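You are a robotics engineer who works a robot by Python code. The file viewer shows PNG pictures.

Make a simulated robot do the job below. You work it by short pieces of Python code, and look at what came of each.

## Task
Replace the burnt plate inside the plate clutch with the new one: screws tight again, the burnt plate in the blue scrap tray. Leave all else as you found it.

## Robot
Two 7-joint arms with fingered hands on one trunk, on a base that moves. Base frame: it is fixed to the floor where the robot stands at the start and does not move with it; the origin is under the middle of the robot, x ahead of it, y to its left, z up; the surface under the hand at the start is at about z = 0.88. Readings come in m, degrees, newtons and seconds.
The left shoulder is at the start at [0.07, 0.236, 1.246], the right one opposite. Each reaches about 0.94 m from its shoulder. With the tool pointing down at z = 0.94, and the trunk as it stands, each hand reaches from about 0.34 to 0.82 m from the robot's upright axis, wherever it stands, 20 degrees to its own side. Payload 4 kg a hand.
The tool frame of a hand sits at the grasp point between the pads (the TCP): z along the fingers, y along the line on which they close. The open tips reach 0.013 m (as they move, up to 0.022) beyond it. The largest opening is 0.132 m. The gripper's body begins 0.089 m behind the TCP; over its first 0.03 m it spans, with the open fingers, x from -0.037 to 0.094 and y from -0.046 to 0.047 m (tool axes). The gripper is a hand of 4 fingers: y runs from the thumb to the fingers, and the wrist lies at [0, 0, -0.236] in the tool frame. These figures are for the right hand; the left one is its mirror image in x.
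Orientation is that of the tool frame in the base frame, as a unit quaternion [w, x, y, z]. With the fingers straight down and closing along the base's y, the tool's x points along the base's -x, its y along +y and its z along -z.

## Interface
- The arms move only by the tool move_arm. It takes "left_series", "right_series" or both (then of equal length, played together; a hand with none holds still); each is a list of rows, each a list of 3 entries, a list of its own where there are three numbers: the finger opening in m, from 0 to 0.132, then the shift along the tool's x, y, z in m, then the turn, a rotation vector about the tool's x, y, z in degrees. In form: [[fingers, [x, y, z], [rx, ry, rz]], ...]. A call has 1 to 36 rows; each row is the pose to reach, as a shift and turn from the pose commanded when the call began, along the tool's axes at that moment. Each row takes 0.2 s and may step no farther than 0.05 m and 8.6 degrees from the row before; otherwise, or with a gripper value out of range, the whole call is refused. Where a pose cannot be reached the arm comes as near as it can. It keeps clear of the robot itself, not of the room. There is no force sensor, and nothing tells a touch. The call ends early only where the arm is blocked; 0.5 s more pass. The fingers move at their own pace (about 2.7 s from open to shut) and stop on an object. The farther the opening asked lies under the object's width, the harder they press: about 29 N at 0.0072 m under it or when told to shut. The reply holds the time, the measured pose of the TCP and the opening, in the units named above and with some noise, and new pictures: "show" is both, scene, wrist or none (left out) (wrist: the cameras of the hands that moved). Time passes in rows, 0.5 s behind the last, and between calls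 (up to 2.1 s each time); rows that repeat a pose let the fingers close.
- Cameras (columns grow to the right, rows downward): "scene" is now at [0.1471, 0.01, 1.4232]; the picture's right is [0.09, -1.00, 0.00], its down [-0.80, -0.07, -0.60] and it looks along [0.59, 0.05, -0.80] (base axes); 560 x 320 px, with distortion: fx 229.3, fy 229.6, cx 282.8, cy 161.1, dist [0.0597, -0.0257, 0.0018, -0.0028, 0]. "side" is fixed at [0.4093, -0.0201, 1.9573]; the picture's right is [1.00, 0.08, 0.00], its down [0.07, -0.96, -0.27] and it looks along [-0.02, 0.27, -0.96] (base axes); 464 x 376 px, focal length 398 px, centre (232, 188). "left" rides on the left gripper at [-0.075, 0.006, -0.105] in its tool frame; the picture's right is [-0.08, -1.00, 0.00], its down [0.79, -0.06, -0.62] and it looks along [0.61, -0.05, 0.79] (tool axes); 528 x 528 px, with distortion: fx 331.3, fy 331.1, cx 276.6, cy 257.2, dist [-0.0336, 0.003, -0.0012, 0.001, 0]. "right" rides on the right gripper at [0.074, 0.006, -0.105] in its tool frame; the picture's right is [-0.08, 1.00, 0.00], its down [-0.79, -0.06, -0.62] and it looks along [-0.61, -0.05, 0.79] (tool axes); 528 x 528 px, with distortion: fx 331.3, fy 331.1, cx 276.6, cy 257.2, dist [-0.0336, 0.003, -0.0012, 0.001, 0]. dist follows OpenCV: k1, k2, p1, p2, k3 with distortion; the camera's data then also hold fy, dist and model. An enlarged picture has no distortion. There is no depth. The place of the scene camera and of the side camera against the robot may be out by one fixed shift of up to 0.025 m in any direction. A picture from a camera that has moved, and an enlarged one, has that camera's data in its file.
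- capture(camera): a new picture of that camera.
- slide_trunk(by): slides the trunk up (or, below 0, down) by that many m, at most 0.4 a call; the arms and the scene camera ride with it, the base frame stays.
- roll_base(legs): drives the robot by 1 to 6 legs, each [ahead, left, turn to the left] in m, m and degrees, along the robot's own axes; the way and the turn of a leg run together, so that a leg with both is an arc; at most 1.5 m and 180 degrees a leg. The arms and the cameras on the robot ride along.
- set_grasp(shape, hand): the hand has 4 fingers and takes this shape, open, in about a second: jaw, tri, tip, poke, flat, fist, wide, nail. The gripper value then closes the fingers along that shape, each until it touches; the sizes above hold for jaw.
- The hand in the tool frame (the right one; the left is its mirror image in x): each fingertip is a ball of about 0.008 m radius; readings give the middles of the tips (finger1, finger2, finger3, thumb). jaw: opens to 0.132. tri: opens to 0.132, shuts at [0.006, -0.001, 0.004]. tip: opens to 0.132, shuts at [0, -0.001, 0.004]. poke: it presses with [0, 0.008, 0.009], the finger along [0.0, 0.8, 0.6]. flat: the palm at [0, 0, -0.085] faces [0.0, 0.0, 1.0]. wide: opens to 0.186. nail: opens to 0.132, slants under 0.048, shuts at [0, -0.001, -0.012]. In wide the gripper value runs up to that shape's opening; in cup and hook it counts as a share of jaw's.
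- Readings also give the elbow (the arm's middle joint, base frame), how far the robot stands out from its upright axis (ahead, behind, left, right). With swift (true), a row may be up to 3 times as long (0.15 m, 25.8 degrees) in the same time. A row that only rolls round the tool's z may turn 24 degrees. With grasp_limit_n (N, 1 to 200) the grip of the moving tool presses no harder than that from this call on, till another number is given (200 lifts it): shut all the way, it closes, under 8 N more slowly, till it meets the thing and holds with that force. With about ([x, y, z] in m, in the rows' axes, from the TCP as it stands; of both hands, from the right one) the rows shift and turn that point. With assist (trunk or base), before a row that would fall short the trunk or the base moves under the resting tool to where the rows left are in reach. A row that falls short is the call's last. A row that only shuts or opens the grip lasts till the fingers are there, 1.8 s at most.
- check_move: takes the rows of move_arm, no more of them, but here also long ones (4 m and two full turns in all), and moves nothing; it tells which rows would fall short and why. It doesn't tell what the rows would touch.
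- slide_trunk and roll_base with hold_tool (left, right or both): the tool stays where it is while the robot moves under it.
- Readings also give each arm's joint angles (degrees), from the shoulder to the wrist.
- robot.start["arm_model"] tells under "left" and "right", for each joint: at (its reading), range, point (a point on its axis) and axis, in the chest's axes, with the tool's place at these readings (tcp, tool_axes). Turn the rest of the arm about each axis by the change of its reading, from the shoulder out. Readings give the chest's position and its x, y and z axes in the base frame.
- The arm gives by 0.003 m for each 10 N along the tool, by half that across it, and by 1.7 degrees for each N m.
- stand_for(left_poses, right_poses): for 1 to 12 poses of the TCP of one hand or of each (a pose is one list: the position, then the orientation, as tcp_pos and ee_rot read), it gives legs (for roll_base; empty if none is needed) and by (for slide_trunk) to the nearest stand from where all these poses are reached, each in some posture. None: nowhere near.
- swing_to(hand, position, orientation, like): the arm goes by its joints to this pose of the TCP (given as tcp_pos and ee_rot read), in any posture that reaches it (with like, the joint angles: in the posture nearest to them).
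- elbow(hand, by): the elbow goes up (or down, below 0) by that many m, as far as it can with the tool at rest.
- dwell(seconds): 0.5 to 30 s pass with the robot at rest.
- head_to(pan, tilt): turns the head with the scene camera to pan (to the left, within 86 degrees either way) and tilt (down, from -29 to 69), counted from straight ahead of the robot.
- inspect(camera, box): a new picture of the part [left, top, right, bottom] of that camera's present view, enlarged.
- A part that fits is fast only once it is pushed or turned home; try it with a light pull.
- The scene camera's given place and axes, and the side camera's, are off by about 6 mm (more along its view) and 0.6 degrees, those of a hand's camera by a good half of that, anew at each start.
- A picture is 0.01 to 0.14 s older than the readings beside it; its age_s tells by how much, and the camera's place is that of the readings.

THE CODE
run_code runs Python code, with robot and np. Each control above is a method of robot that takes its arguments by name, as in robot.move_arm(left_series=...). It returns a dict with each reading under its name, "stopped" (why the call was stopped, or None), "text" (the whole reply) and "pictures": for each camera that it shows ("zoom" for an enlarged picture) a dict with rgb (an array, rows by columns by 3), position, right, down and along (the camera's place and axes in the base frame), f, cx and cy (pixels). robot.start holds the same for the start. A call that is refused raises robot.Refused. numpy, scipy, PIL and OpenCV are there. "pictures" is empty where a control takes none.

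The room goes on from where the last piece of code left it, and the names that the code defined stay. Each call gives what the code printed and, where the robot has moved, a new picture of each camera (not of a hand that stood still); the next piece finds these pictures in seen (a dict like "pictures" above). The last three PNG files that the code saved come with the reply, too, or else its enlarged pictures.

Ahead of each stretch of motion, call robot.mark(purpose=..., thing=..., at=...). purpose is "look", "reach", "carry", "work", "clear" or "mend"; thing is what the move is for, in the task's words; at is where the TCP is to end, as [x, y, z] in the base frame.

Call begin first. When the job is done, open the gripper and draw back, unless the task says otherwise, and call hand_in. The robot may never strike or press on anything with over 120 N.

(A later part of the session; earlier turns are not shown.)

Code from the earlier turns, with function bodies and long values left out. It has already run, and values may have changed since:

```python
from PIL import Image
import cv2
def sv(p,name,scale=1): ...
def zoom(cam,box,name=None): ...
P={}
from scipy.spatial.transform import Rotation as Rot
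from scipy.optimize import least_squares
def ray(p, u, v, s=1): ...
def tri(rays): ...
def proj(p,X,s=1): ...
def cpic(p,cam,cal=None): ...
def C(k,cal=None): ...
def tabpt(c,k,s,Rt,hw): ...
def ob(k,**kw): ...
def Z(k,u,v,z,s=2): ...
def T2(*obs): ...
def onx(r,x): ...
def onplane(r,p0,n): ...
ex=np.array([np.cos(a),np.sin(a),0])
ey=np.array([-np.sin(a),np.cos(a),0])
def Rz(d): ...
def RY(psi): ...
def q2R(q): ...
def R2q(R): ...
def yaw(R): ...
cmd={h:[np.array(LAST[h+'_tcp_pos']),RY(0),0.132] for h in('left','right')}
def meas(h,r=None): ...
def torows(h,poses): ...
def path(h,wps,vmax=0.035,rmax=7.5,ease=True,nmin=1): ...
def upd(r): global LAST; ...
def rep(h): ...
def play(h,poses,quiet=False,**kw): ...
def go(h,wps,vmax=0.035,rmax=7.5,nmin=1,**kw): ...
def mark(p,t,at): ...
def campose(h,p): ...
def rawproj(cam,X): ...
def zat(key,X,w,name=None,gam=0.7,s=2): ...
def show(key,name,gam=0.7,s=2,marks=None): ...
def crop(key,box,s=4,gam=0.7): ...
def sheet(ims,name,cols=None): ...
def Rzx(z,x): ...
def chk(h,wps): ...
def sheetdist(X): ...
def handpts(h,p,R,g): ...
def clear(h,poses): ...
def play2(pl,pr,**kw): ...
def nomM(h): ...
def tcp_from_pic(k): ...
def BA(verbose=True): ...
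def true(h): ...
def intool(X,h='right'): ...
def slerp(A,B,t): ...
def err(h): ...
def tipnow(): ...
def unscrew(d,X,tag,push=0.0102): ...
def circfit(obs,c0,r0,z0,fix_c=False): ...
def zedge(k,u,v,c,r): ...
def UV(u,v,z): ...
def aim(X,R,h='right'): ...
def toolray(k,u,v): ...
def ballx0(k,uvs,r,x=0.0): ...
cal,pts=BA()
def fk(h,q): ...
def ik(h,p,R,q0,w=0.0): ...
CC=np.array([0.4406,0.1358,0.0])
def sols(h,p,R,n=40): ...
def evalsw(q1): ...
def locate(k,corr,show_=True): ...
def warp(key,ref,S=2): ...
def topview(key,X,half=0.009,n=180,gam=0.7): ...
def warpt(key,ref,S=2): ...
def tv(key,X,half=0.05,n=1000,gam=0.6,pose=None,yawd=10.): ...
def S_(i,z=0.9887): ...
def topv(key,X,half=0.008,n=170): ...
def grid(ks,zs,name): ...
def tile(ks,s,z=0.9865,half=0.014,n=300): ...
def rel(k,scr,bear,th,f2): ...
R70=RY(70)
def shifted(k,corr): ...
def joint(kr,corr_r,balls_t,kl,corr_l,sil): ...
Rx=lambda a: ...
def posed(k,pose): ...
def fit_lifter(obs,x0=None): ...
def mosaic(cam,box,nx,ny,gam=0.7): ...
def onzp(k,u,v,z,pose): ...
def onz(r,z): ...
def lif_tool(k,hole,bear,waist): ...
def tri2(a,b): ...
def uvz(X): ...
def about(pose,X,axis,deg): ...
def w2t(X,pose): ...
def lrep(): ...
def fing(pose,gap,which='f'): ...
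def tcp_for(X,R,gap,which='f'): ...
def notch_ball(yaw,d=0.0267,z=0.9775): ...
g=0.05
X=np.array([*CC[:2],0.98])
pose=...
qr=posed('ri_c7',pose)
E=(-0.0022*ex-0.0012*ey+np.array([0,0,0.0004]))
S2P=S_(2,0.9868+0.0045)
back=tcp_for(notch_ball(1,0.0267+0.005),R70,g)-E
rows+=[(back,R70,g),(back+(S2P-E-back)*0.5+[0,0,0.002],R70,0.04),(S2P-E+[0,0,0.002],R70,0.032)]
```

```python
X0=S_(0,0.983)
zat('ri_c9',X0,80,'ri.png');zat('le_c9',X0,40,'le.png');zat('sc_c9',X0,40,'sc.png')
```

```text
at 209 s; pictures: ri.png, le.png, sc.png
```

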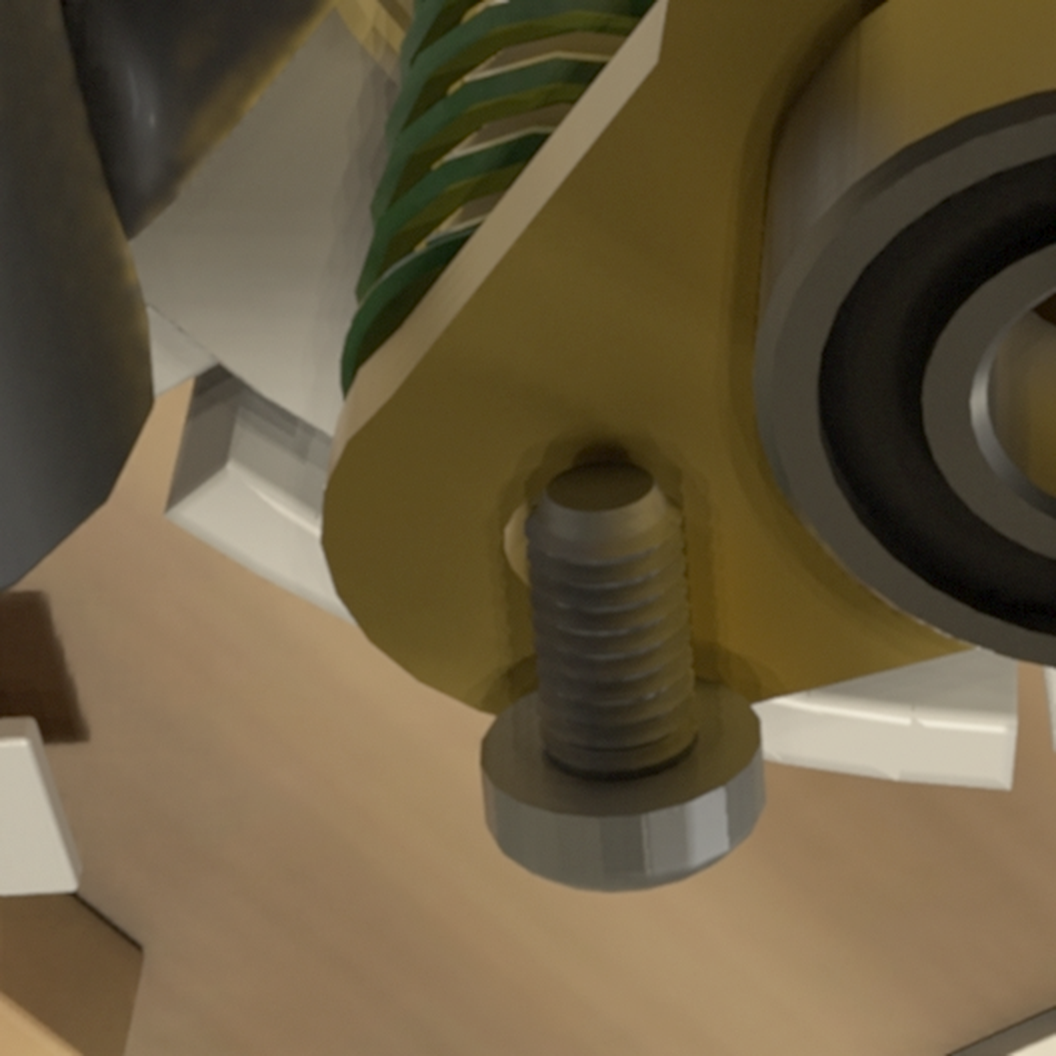

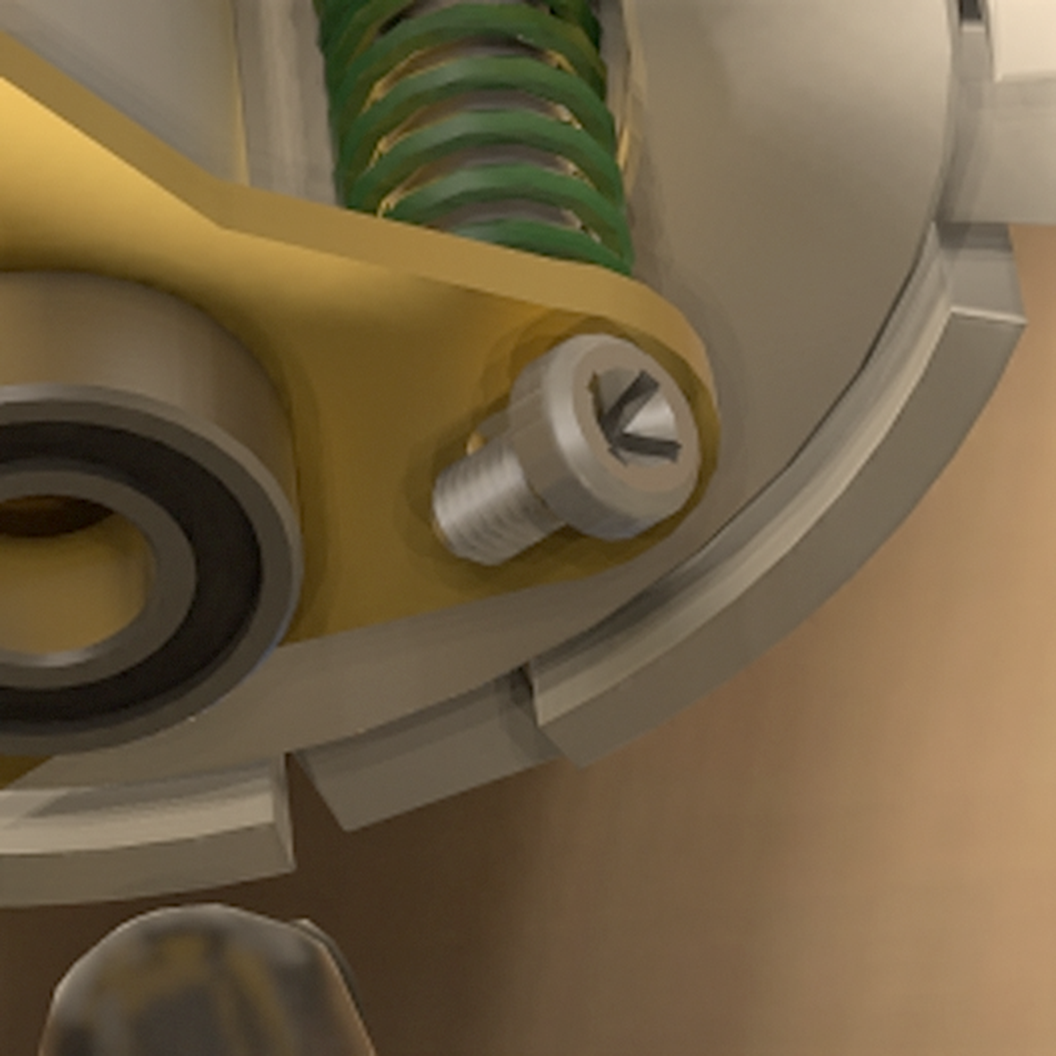

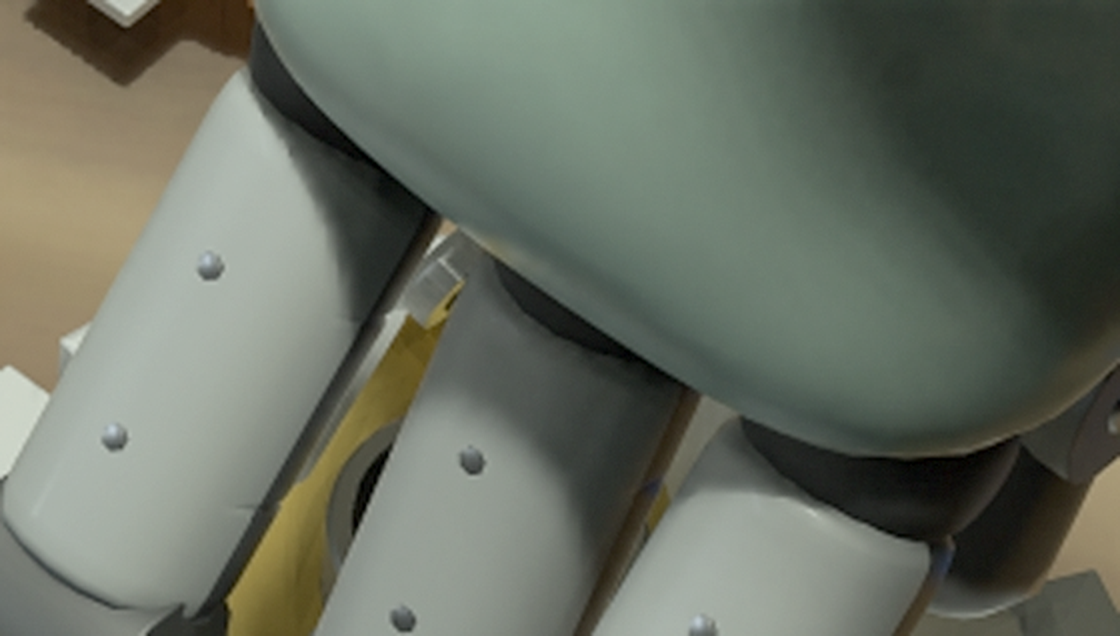

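```python
pose=locate('ri_c8',[(S_(2,0.9887),514,411),(pts['T3m'],897,249),(pts['T3p'],860,173),(pts['T5m'],170,220),(pts['T5p'],148,298),(pts['T1m'],511,666),(pts['T1p'],584,664)])
print(uvz(pose[0]),uvz(cmd['right'][0]));print('err',uvz(CC+pose[0]-cmd['right'][0]))
p0c=tcp_from_pic('ri_c8');p9=tcp_from_pic('ri_c9');print(uvz(p0c[0]),uvz(p9[0]))
qr=posed('ri_c9',pose);ql=C('le_c9')
def fit_screw(obs,x0):
    # obs: (cam, s along the axis from the head's top, u, v)
    def f(x):
        a=np.array([np.cos(x[3])*np.cos(x[4]),np.sin(x[3])*np.cos(x[4]),np.sin(x[4])])
        return np.concatenate([proj(q,x[:3]+a*s,2)-[u,v] for q,s,u,v in obs])
    s=least_squares(f,x0,x_scale=[.001]*3+[.05]*2);x=s.x
    a=np.array([np.cos(x[3])*np.cos(x[4]),np.sin(x[3])*np.cos(x[4]),np.sin(x[4])]);print('res',np.round(s.fun,1));return x[:3],a
H0,a0=fit_screw([(qr,0.0164,600,487),(qr,0.0044,622,755),(ql,0,636,422),(ql,0.0164,462,520)],[*S_(0,0.985),np.radians(250),-0.2])
print(uvz(H0),uvz(H0+a0*0.0164),np.degrees(np.arctan2(a0[1],a0[0])),np.degrees(np.arcsin(a0[2])))
q8=posed('ri_c8',pose);l8=C('le_c8')
print('h1',uvz(onz(ray(q8,692,587,2),0.9793)),uvz(Z('le_c8',439,401,0.9793)),'b',uvz(onz(ray(q8,537,581,2),0.9893)),uvz(Z('le_c8',530,562,0.9893)))
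print('S2',[(uvz(X_),e) for X_,e in[tri2(ray(q8,514,411,2),ray(l8,429,680,2))]])
```

```text
locate: shift mm [ 0.0195 -0.3243 -0.7489] yaw 0.43 res [ 2.9  1.1 -0.1 -0.5 -1.4 -3.4  1.5 -0.3 -0.4  2.2 -1.5  1.4 -2.9 -0.1]
[-12.7 -23.3 992.8] [-11.2 -22.1 992.9]
err [-1.5 -1.2 -0.1]
[-12.6 -23.  993.6] [-12.6 -23.  993.6]
res [-2.8 -9.9  2.2 10.2  4.9 -5.  -5.5  3.7]
[ 31.   12.8 987.6] [ 23.1  -0.6 982.2] -110.75054409326889 -18.960639876400126
h1 [-14.7  24.4 979.3] [-14.8  23.9 979.3] b [ -0.    2.  989.3] [ -0.1   1.7 989.3]
S2 [(array([-13.4, -24. , 989.3]), 0.04)]
at 209 s; pictures: none, as the robot has not moved
```

```python
def plan(key,z=0.88,u0=-0.14,u1=0.32,v0=-0.45,v1=0.22,ppm=2000,gam=0.7,pose=None,grid=0.05):
    q=dict(C(key)) if pose is None else posed(key,pose)
    us=np.arange(u1,u0,-1/ppm);vs=np.arange(v1,v0,-1/ppm)
    W=CC+us[:,None,None]*ex+vs[None,:,None]*ey+np.array([0,0,z])
    D=W-np.array(q['position']);zc=D@np.array(q['along']);u=q['cx']+q['f']*(D@np.array(q['right']))/zc;v=q['cy']+q['f']*(D@np.array(q['down']))/zc
    im=cv2.remap(P[key]['rgb'],u.astype(np.float32),v.astype(np.float32),cv2.INTER_CUBIC)
    im=(255*(im/255.)**gam).astype(np.uint8).copy()
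    for a in np.arange(-1,1,grid):
        a=round(a,4)
        if u0<a<u1: y=int(round((u1-a)*ppm));im[y,::4]=[0,255,255];cv2.putText(im,'u%d'%round(a*1000),(2,y-2),0,0.4,(255,255,0),1)
        if v0<a<v1: x=int(round((v1-a)*ppm));im[::4,x]=[0,255,255];cv2.putText(im,'v%d'%round(a*1000),(x+2,12),0,0.4,(255,255,0),1)
    return im
Image.fromarray(plan('si_all')).save('a.png')
```

```text
at 209 s; pictures: a.png
```

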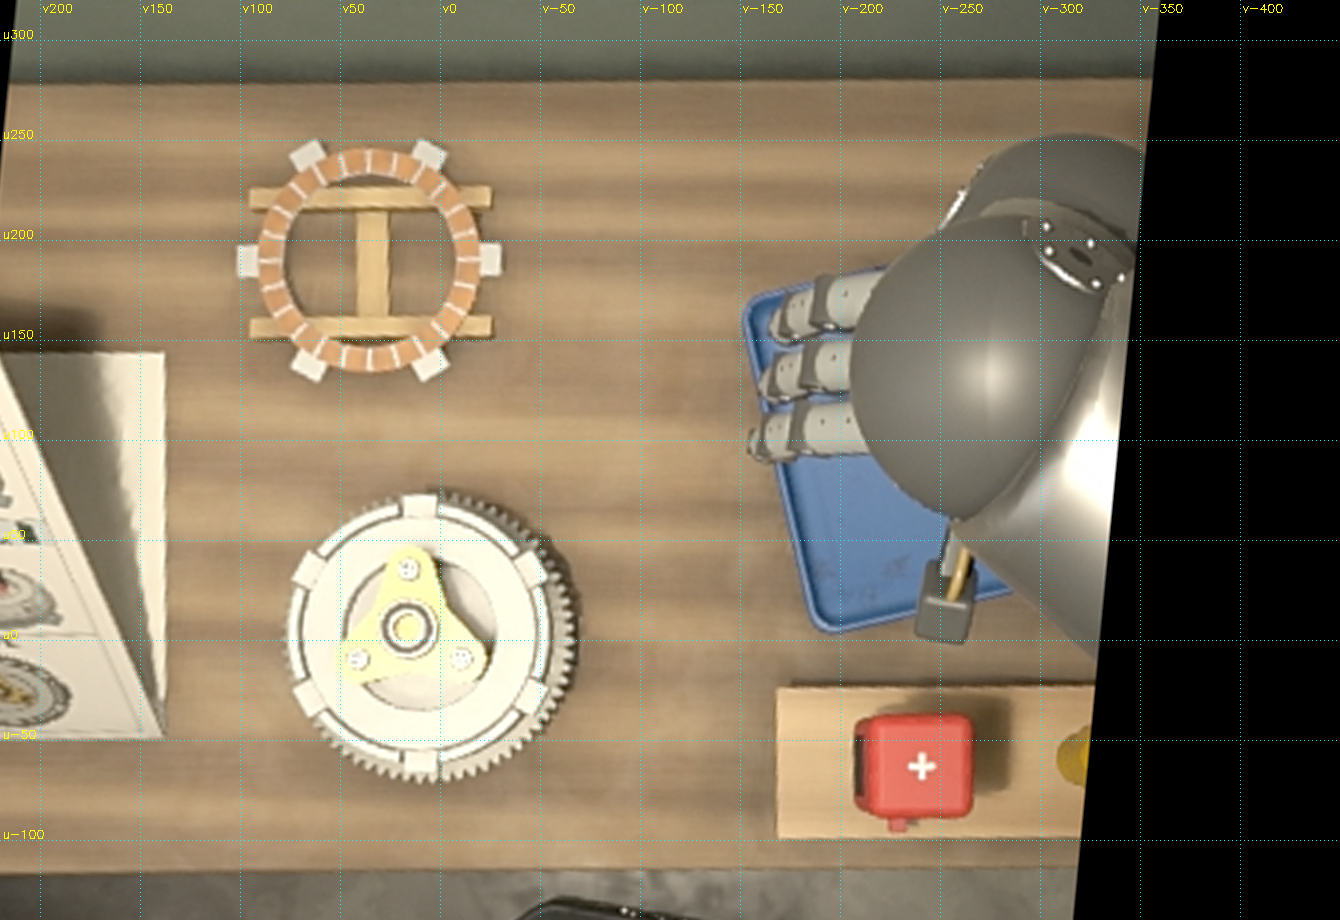

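```python
def Ry(d): return Rot.from_euler('y',d,degrees=True).as_matrix()
BM=np.array([0,-0.0004,0.0045])  # point midway between the pads' contact faces, tool frame
HC=UV(0.0297,0.0102,0.9868)
Rp=RY(62)@Ry(25)@Rx(-2)
print(np.round(Rp,2))
pick=HC-Rp@BM
for psi in(40,70,100,130):
    Ri=RY(psi)@Ry(-48)
    print(psi);chk('right',[(pick+[0,0,0.02],Rp,0.02),(S_(0,1.0),Ri,0.02)])
```

```text
[[-0.43 -0.88 -0.23]
 [-0.8   0.48 -0.36]
 [ 0.42  0.03 -0.91]]
40
every row is in reach
right fingertips at the last pose, as now bent (base frame): [[0.384, 0.203, 0.989], [0.452, 0.162, 0.997], [0.409, 0.222, 1.024], [0.485, 0.122, 0.998]]
70
every row is in reach
right fingertips at the last pose, as now bent (base frame): [[0.364, 0.154, 0.989], [0.443, 0.153, 0.997], [0.375, 0.183, 1.024], [0.492, 0.134, 0.998]]
100
every row is in reach
right fingertips at the last pose, as now bent (base frame): [[0.371, 0.102, 0.989], [0.44, 0.14, 0.997], [0.366, 0.132, 1.024], [0.492, 0.148, 0.998]]
130
every row is in reach
right fingertips at the last pose, as now bent (base frame): [[0.403, 0.059, 0.989], [0.444, 0.127, 0.997], [0.384, 0.084, 1.024], [0.484, 0.16, 0.998]]
at 209 s; pictures: scene, side
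```

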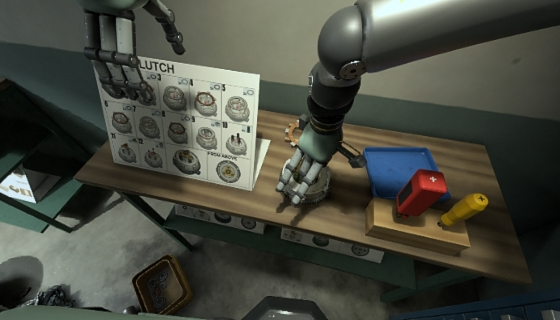

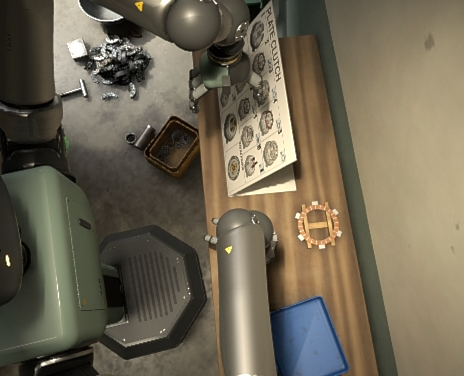

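```python
Rp=RY(62)@Ry(18)@Rx(-2)
E=(-0.0018*ex-0.0012*ey+np.array([0,0,0.0001]))
pick=HC-Rp@BM-E
print('sheet clearance',clear('right',[(pick,Rp,0.02),(pick+[0,0,0.02],Rp,0.02)]))
mark('mend','loose screw: pinch it by the head',pick)
p0_=cmd['right'][0]
go('right',[(p0_+[0,0,0.016],R70,0.032),(p0_+(pick-p0_)*[.75,.75,0]+[0,0,0.020],RY(64)@Ry(14),0.026),(pick+[0,0,0.008],Rp,0.020)],vmax=0.012,rmax=5)
zat('ri_d1',X0,150,'ri.png');zat('le_d1',X0,60,'le.png');zat('sc_d1',X0,50,'sc.png')
```

```text
sheet clearance 0.04576327513612517
right t 210.9 pos [0.4675 0.1551 1.0015] yaw 61.3 err mm [-2.582   1.2585  2.5096] rot err [ 0.04 -0.12 -0.08] gap 0.0195 stopped None
   tips [[0.0232, 0.1001, -0.009], [-0.0002, 0.0179, 0.0047], [-0.0227, 0.1024, -0.0123], [0.0001, -0.0183, 0.0046]] j [120.7, -9.5, -128.4, 78.1, -69.3, 51.1, 34.5] chest [0.0039, 0.0027, 1.2455]
at 211 s; pictures: scene, right, side, ri.png, le.png, sc.png
```

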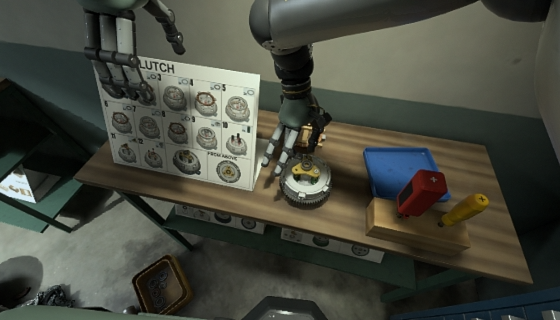

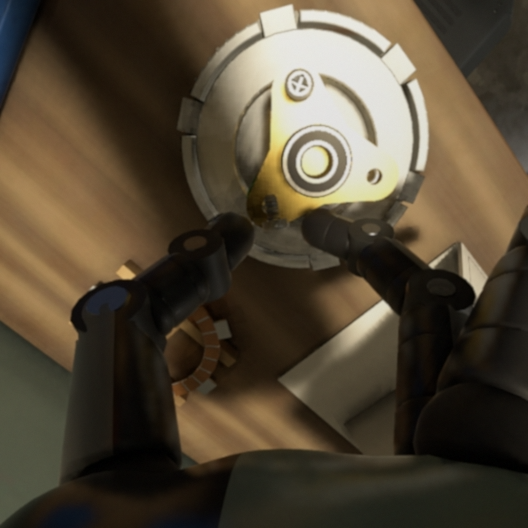

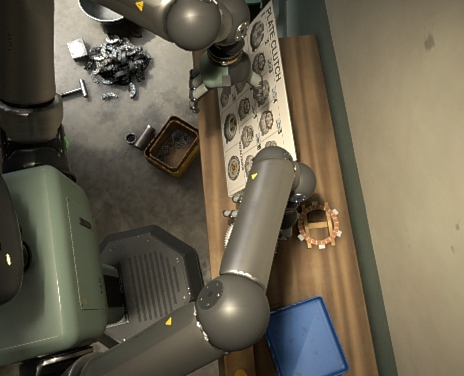

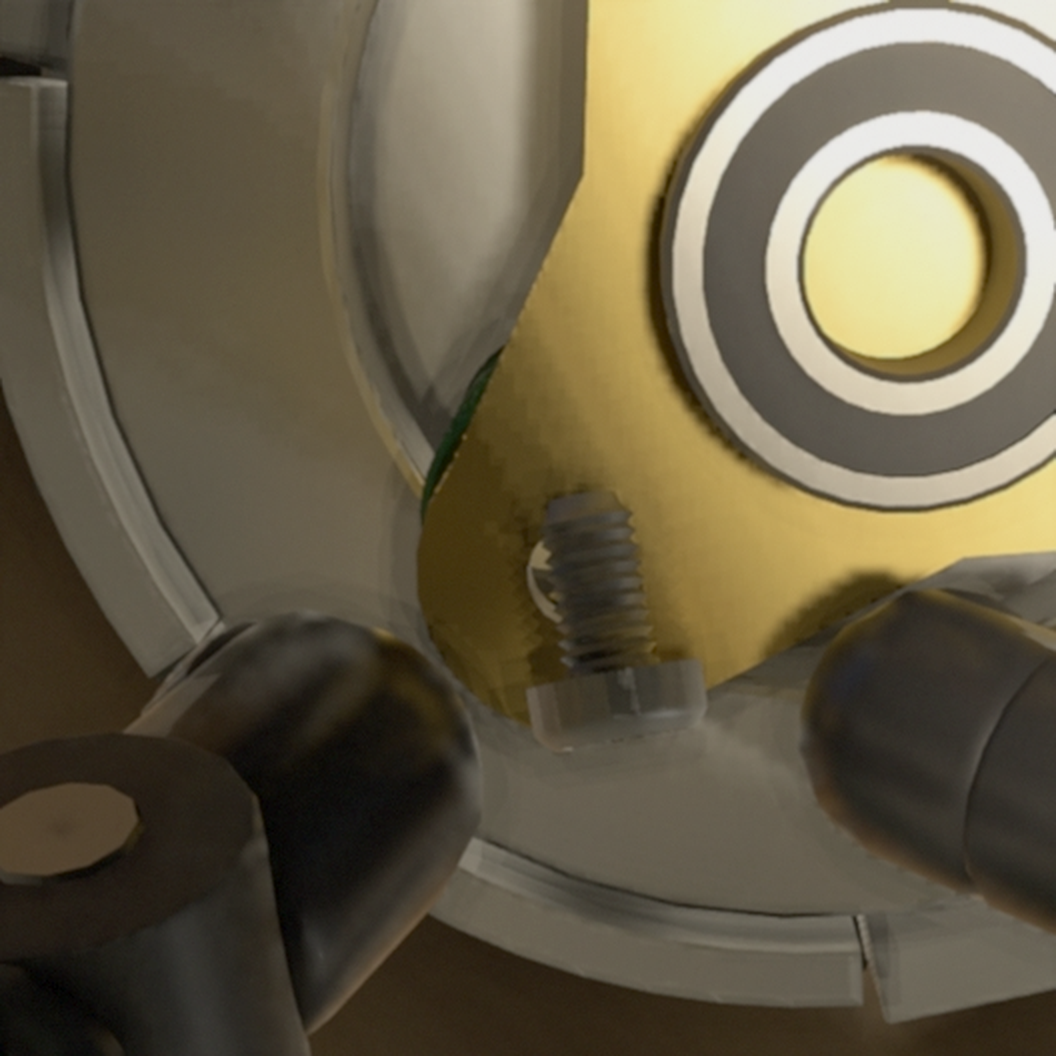

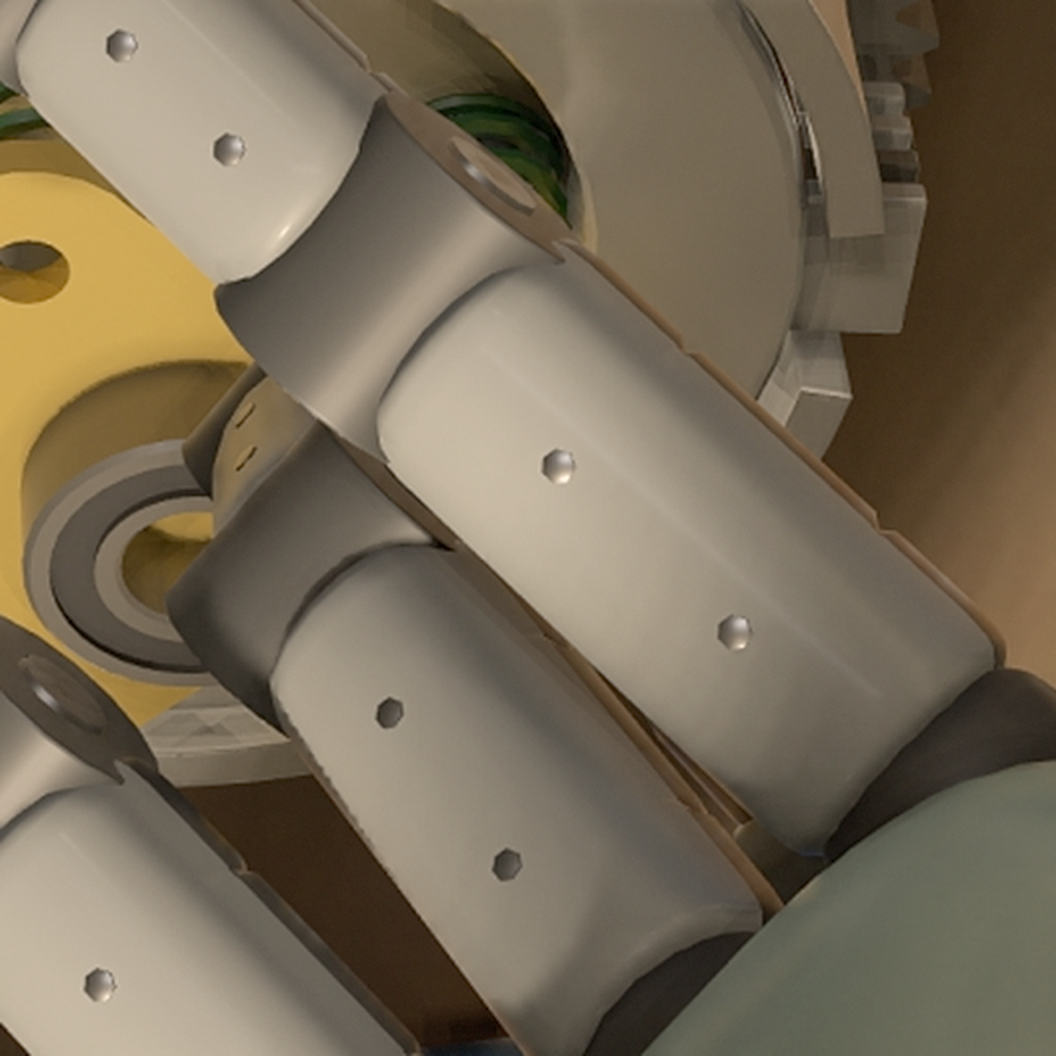

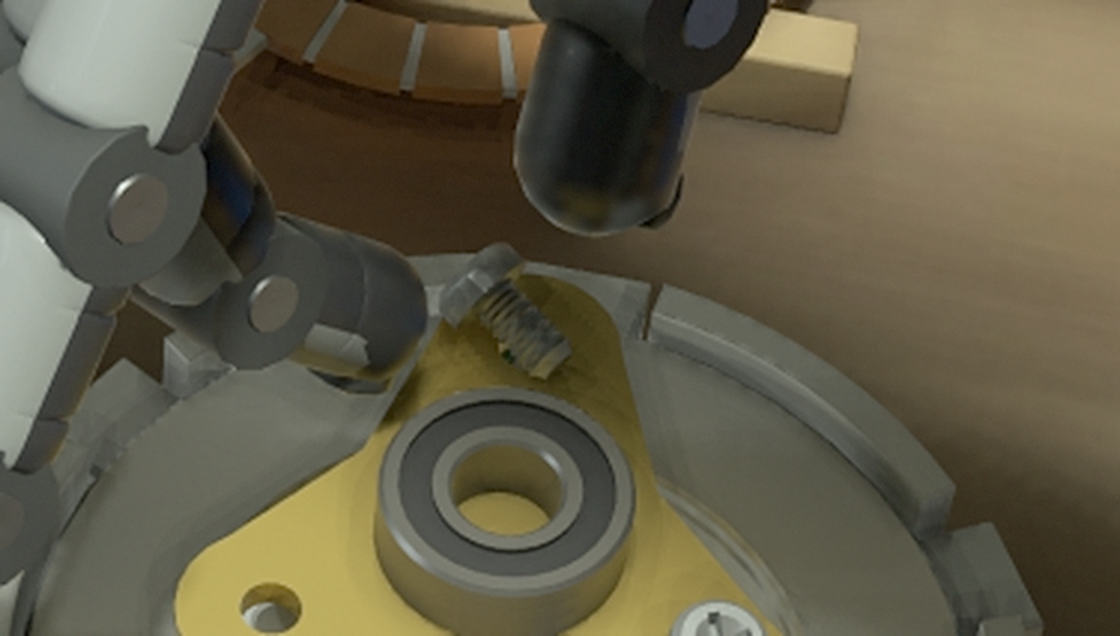

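```python
zat('ri_d2',np.array([*CC[:2],0.96]),300,'ri.png')
for k in sorted(pts):
    if k.startswith('T'): print(k,np.round(proj(C('ri_d2'),pts[k],2)),end=' ')
```

```text
T0m [184. 787.] T0p [253. 853.] T1m [552. 938.] T1p [641. 918.] T2m [895. 708.] T2p [937. 613.] T3m [907. 239.] T3p [842. 145.] T4m [476.   9.] T4p [362.  40.] T5m [ 99. 339.] T5p [ 79. 450.]
at 211 s; pictures: ri.png
```

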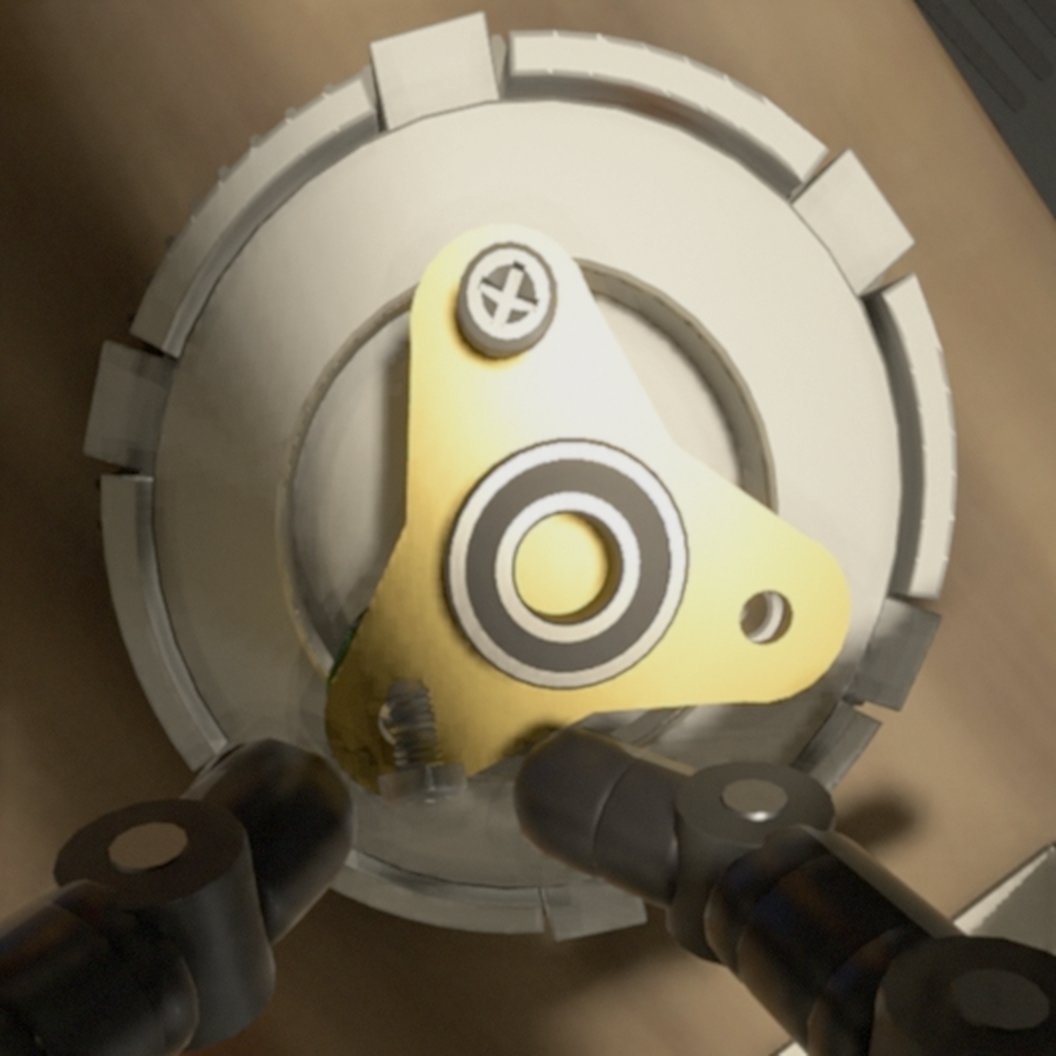

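```python
pose=locate('ri_d2',[(S_(2,0.9887),509,292),(pts['T3m'],914,242),(pts['T3p'],848,150),(pts['T4m'],485,12),(pts['T4p'],371,43),(pts['T5m'],105,341),(pts['T5p'],83,453),(pts['T1m'],557,940),(pts['T1p'],647,921),(pts['T2m'],901,711),(pts['T2p'],942,615)])
print(uvz(pose[0]),uvz(cmd['right'][0]));print('err',uvz(CC+pose[0]-cmd['right'][0]))
qr=posed('ri_d1',pose);qs=C('sc_d1')
hc,e=tri2(ray(qr,619,707,2),ray(qs,483,284,2));print('head centre',uvz(hc),e,'on z',uvz(onz(ray(qr,619,707,2),0.985)),uvz(onz(ray(qs,483,284,2),0.985)))
print('bearing',uvz(onz(ray(qr,912,258,2),0.9893)),uvz(onz(ray(qs,507,487,2),0.9893)))
print('tip',uvz(onz(ray(qr,582,495,2),0.9818)),uvz(onz(ray(qs,550,362,2),0.9818)))
hc=onz(ray(qr,619,707,2),0.985)
print('head in tool',np.round(w2t(hc,pose)*1000,1))
print('finger',ballx0('ri_d1',[(803,730),(830,655),(822,800),(900,595)],0.0082)*1000,'thumb',ballx0('ri_d1',[(480,770),(440,665),(320,614),(250,625)],0.0093)*1000)
```

```text
locate: shift mm [ 0.5403 -0.753  -0.1547] yaw 0.06 res [ 0.6  2.1  0.2  0.1  1.1 -2.2 -1.3 -0.4 -1.5 -0.1  0.8  0.   1.7 -0.8 -0.5  0.1 -1.1 -0.2 -0.9 -0.   0.6  0.9]
[  29.9   12.5 1000.1] [ 32.2  12.6 999. ]
err [-2.2 -0.1  1.1]
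head centre [ 30.8  10.5 981.8] 0.75 on z [ 30.5  10.6 985. ] [ 28.1   9.5 985. ]
bearing [  0.1   2.  989.3] [ -2.    1.7 989.3]
tip [ 23.6  -0.1 981.8] [ 21.5   0.4 981.8]
head in tool [-3.5 -2.1 14.7]
finger [17.099   4.2456] thumb [-19.0625   3.774 ]
at 211 s; pictures: none, as the robot has not moved
```

```python
hc=UV(0.0304,0.0104,0.9867)
d=hc-(pose[0]+pose[1]@np.array([0,-0.0002,0.0042]));print(uvz(CC+d))
pk=cmd['right'][0]+d
play('right',[(pk+[0,0,0.004],Rp,0.02),(pk+[0,0,0.001],Rp,0.02),(pk,Rp,0.02)])
zat('ri_d3',X0,150,'ri.png');zat('sc_d3',X0,40,'sc.png')
```

```text
[ 1.2 -1.1 -9.4]
right t 211.9 pos [0.4712 0.153  0.9928] yaw 61.3 err mm [-0.2585  0.0093  3.2197] rot err [ 0.04 -0.12 -0.08] gap 0.0206 stopped None
   tips [[0.0234, 0.1023, -0.0111], [-0.0002, 0.0179, 0.0047], [-0.0227, 0.1024, -0.0123], [0.0004, -0.0198, 0.0041]] j [119.8, -9.4, -128.7, 77.9, -68.9, 50.4, 34.5] chest [0.0032, 0.0009, 1.2461]
at 212 s; pictures: scene, right, side, ri.png, sc.png
```

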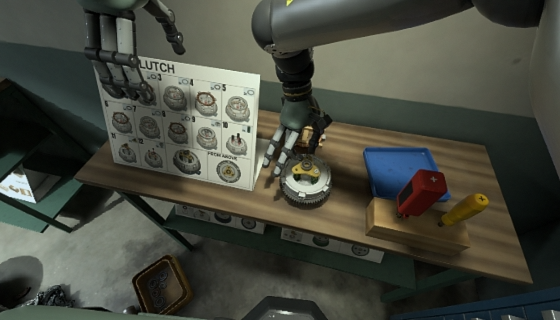

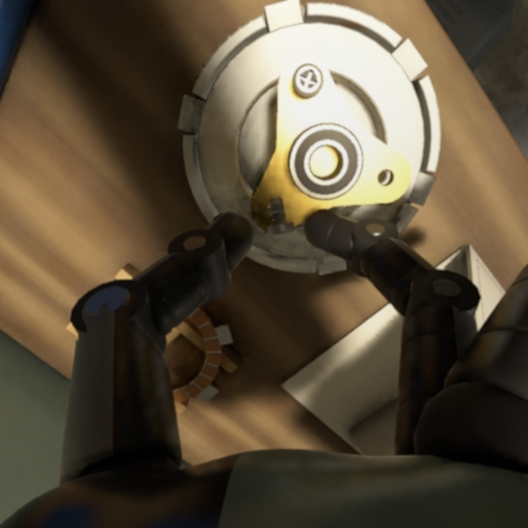

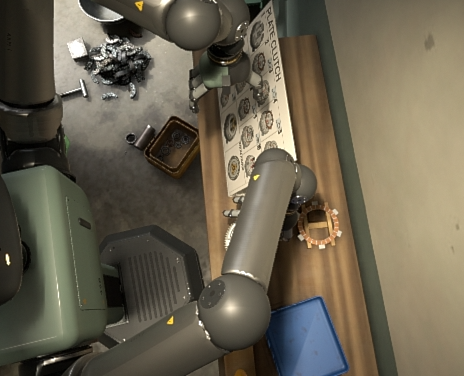

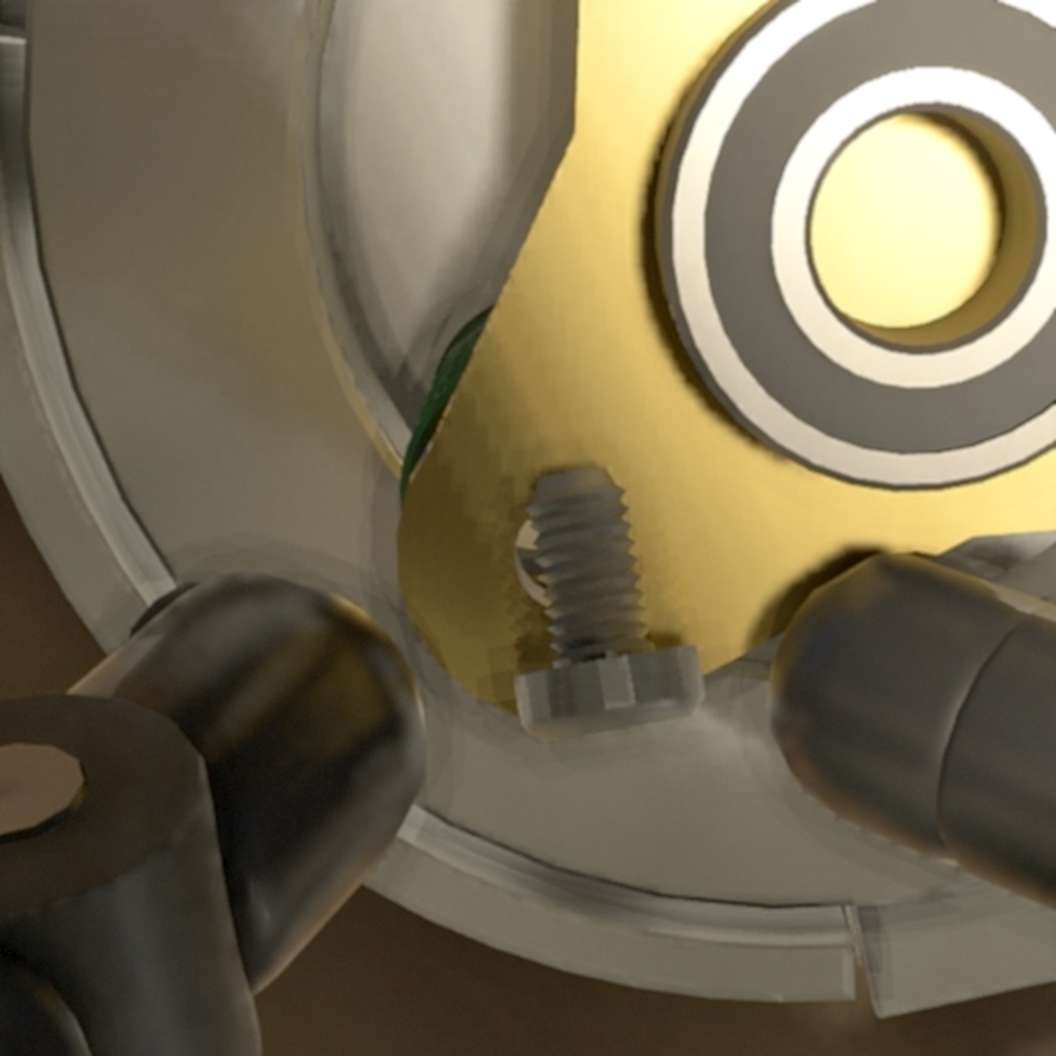

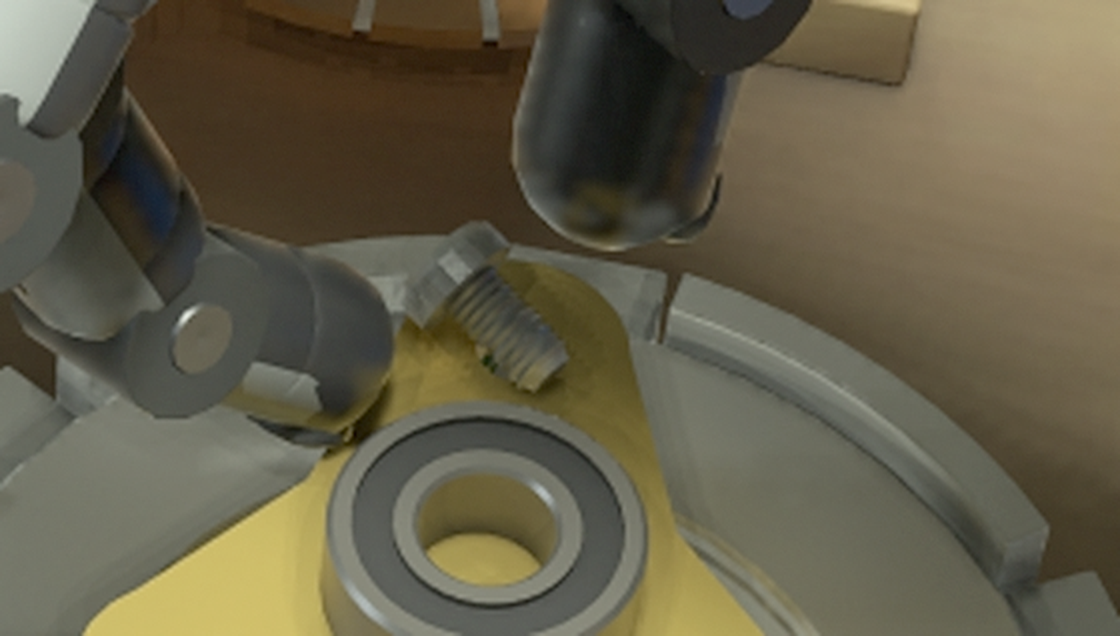

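```python
def corners(key,names,half=14,s=2):
    """auto-refine predicted tab corners by cornerSubPix is unreliable; just print predictions"""
    return {k:np.round(proj(C(key),pts[k],s)) for k in names}
zat('ri_d4',np.array([*CC[:2],0.96]),300,'ri.png')
print(corners('ri_d4',['T1m','T1p','T2m','T2p','T3m','T3p','T4m','T4p','T5m','T5p']))
```

```text
{'T1m': array([545., 950.]), 'T1p': array([637., 930.]), 'T2m': array([903., 714.]), 'T2p': array([948., 616.]), 'T3m': array([923., 227.]), 'T3p': array([856., 128.]), 'T4m': array([476., -16.]), 'T4p': array([356.,  17.]), 'T5m': array([ 79., 329.]), 'T5p': array([ 57., 445.])}
at 212 s; pictures: ri.png
```

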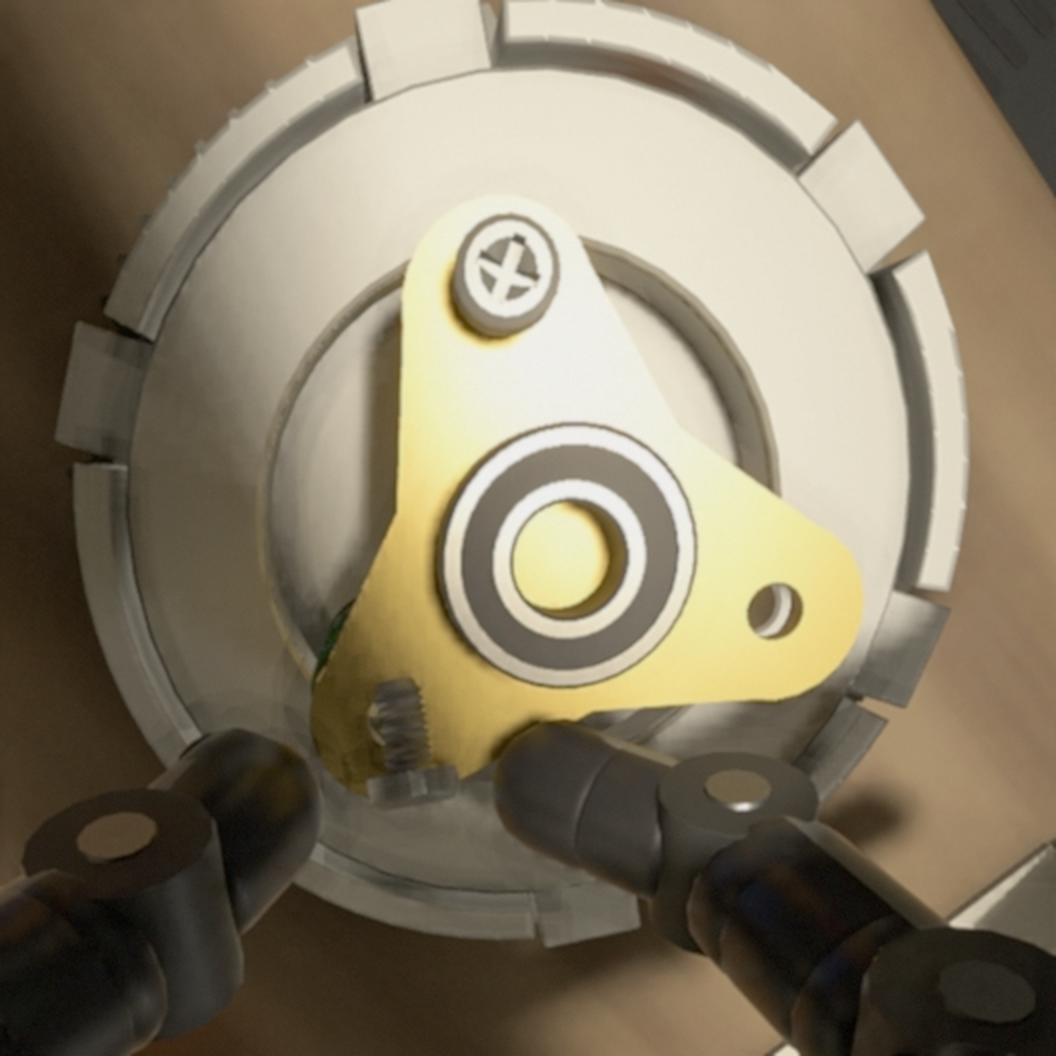

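```python
pose=locate('ri_d4',[(S_(2,0.9887),508,266),(pts['T3m'],924,218),(pts['T3p'],857,120),(pts['T4p'],357,8),(pts['T5m'],78,322),(pts['T5p'],55,440),(pts['T1m'],544,947),(pts['T1p'],639,926),(pts['T2m'],905,708),(pts['T2p'],950,608)])
print(uvz(pose[0]),uvz(cmd['right'][0]));print('err',uvz(CC+pose[0]-cmd['right'][0]))
qr=posed('ri_d3',pose)
hc=onz(ray(qr,610,692,2),0.985);print(uvz(hc),'head in tool',np.round(w2t(hc,pose)*1000,1), 'pads mid',uvz(pose[0]+pose[1]@np.array([0,-0.0005,0.0042])))
print('finger',ballx0('ri_d3',[(771,700),(800,615),(790,765),(870,556)],0.0082)*1000,'thumb',ballx0('ri_d3',[(425,730),(385,630),(270,575),(200,585)],0.0093)*1000)
```

```text
locate: shift mm [ 0.4701  0.7756 -0.3284] yaw -0.05 res [-0.3  3.6  1.  -0.   0.8 -1.4 -2.  -0.4 -0.3 -0.3  0.6 -1.8  1.3 -1.7 -0.7 -0.6 -0.3  0.1  0.   1.2]
[ 31.8  11.1 992.7] [ 33.4  11.6 989.6]
err [-1.6 -0.4  3.1]
[ 30.2  10.6 985. ] head in tool [-1.   0.6  7.8] pads mid [ 31.3   9.9 988.7]
finger [18.162   3.9238] thumb [-19.2827   3.6618]
at 212 s; pictures: none, as the robot has not moved
```

```python
pk=cmd['right'][0]-0.0008*ex+0.0004*ey+[0,0,-0.002]
play('right',[(pk,Rp,0.02),(pk,Rp,0.02),(pk,Rp,0.0),(pk,Rp,0.0),(pk,Rp,0.0)],grasp_limit_n=4)
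zat('ri_d5',X0,150,'ri.png');zat('sc_d5',X0,40,'sc.png')
```

```text
right t 213.9 pos [0.4704 0.1543 0.9928] yaw 61.2 err mm [-0.2011  1.0543  5.2197] rot err [ 0.16  0.08 -0.22] gap 0.008 stopped None
   tips [[0.0228, 0.098, -0.0081], [0.0004, 0.0141, 0.0048], [-0.0228, 0.0995, -0.0089], [0.0, -0.0093, 0.0043]] j [119.7, -9.4, -128.7, 77.7, -69.0, 50.4, 34.5] chest [0.0031, 0.0008, 1.246]
at 214 s; pictures: scene, right, side, ri.png, sc.png
```

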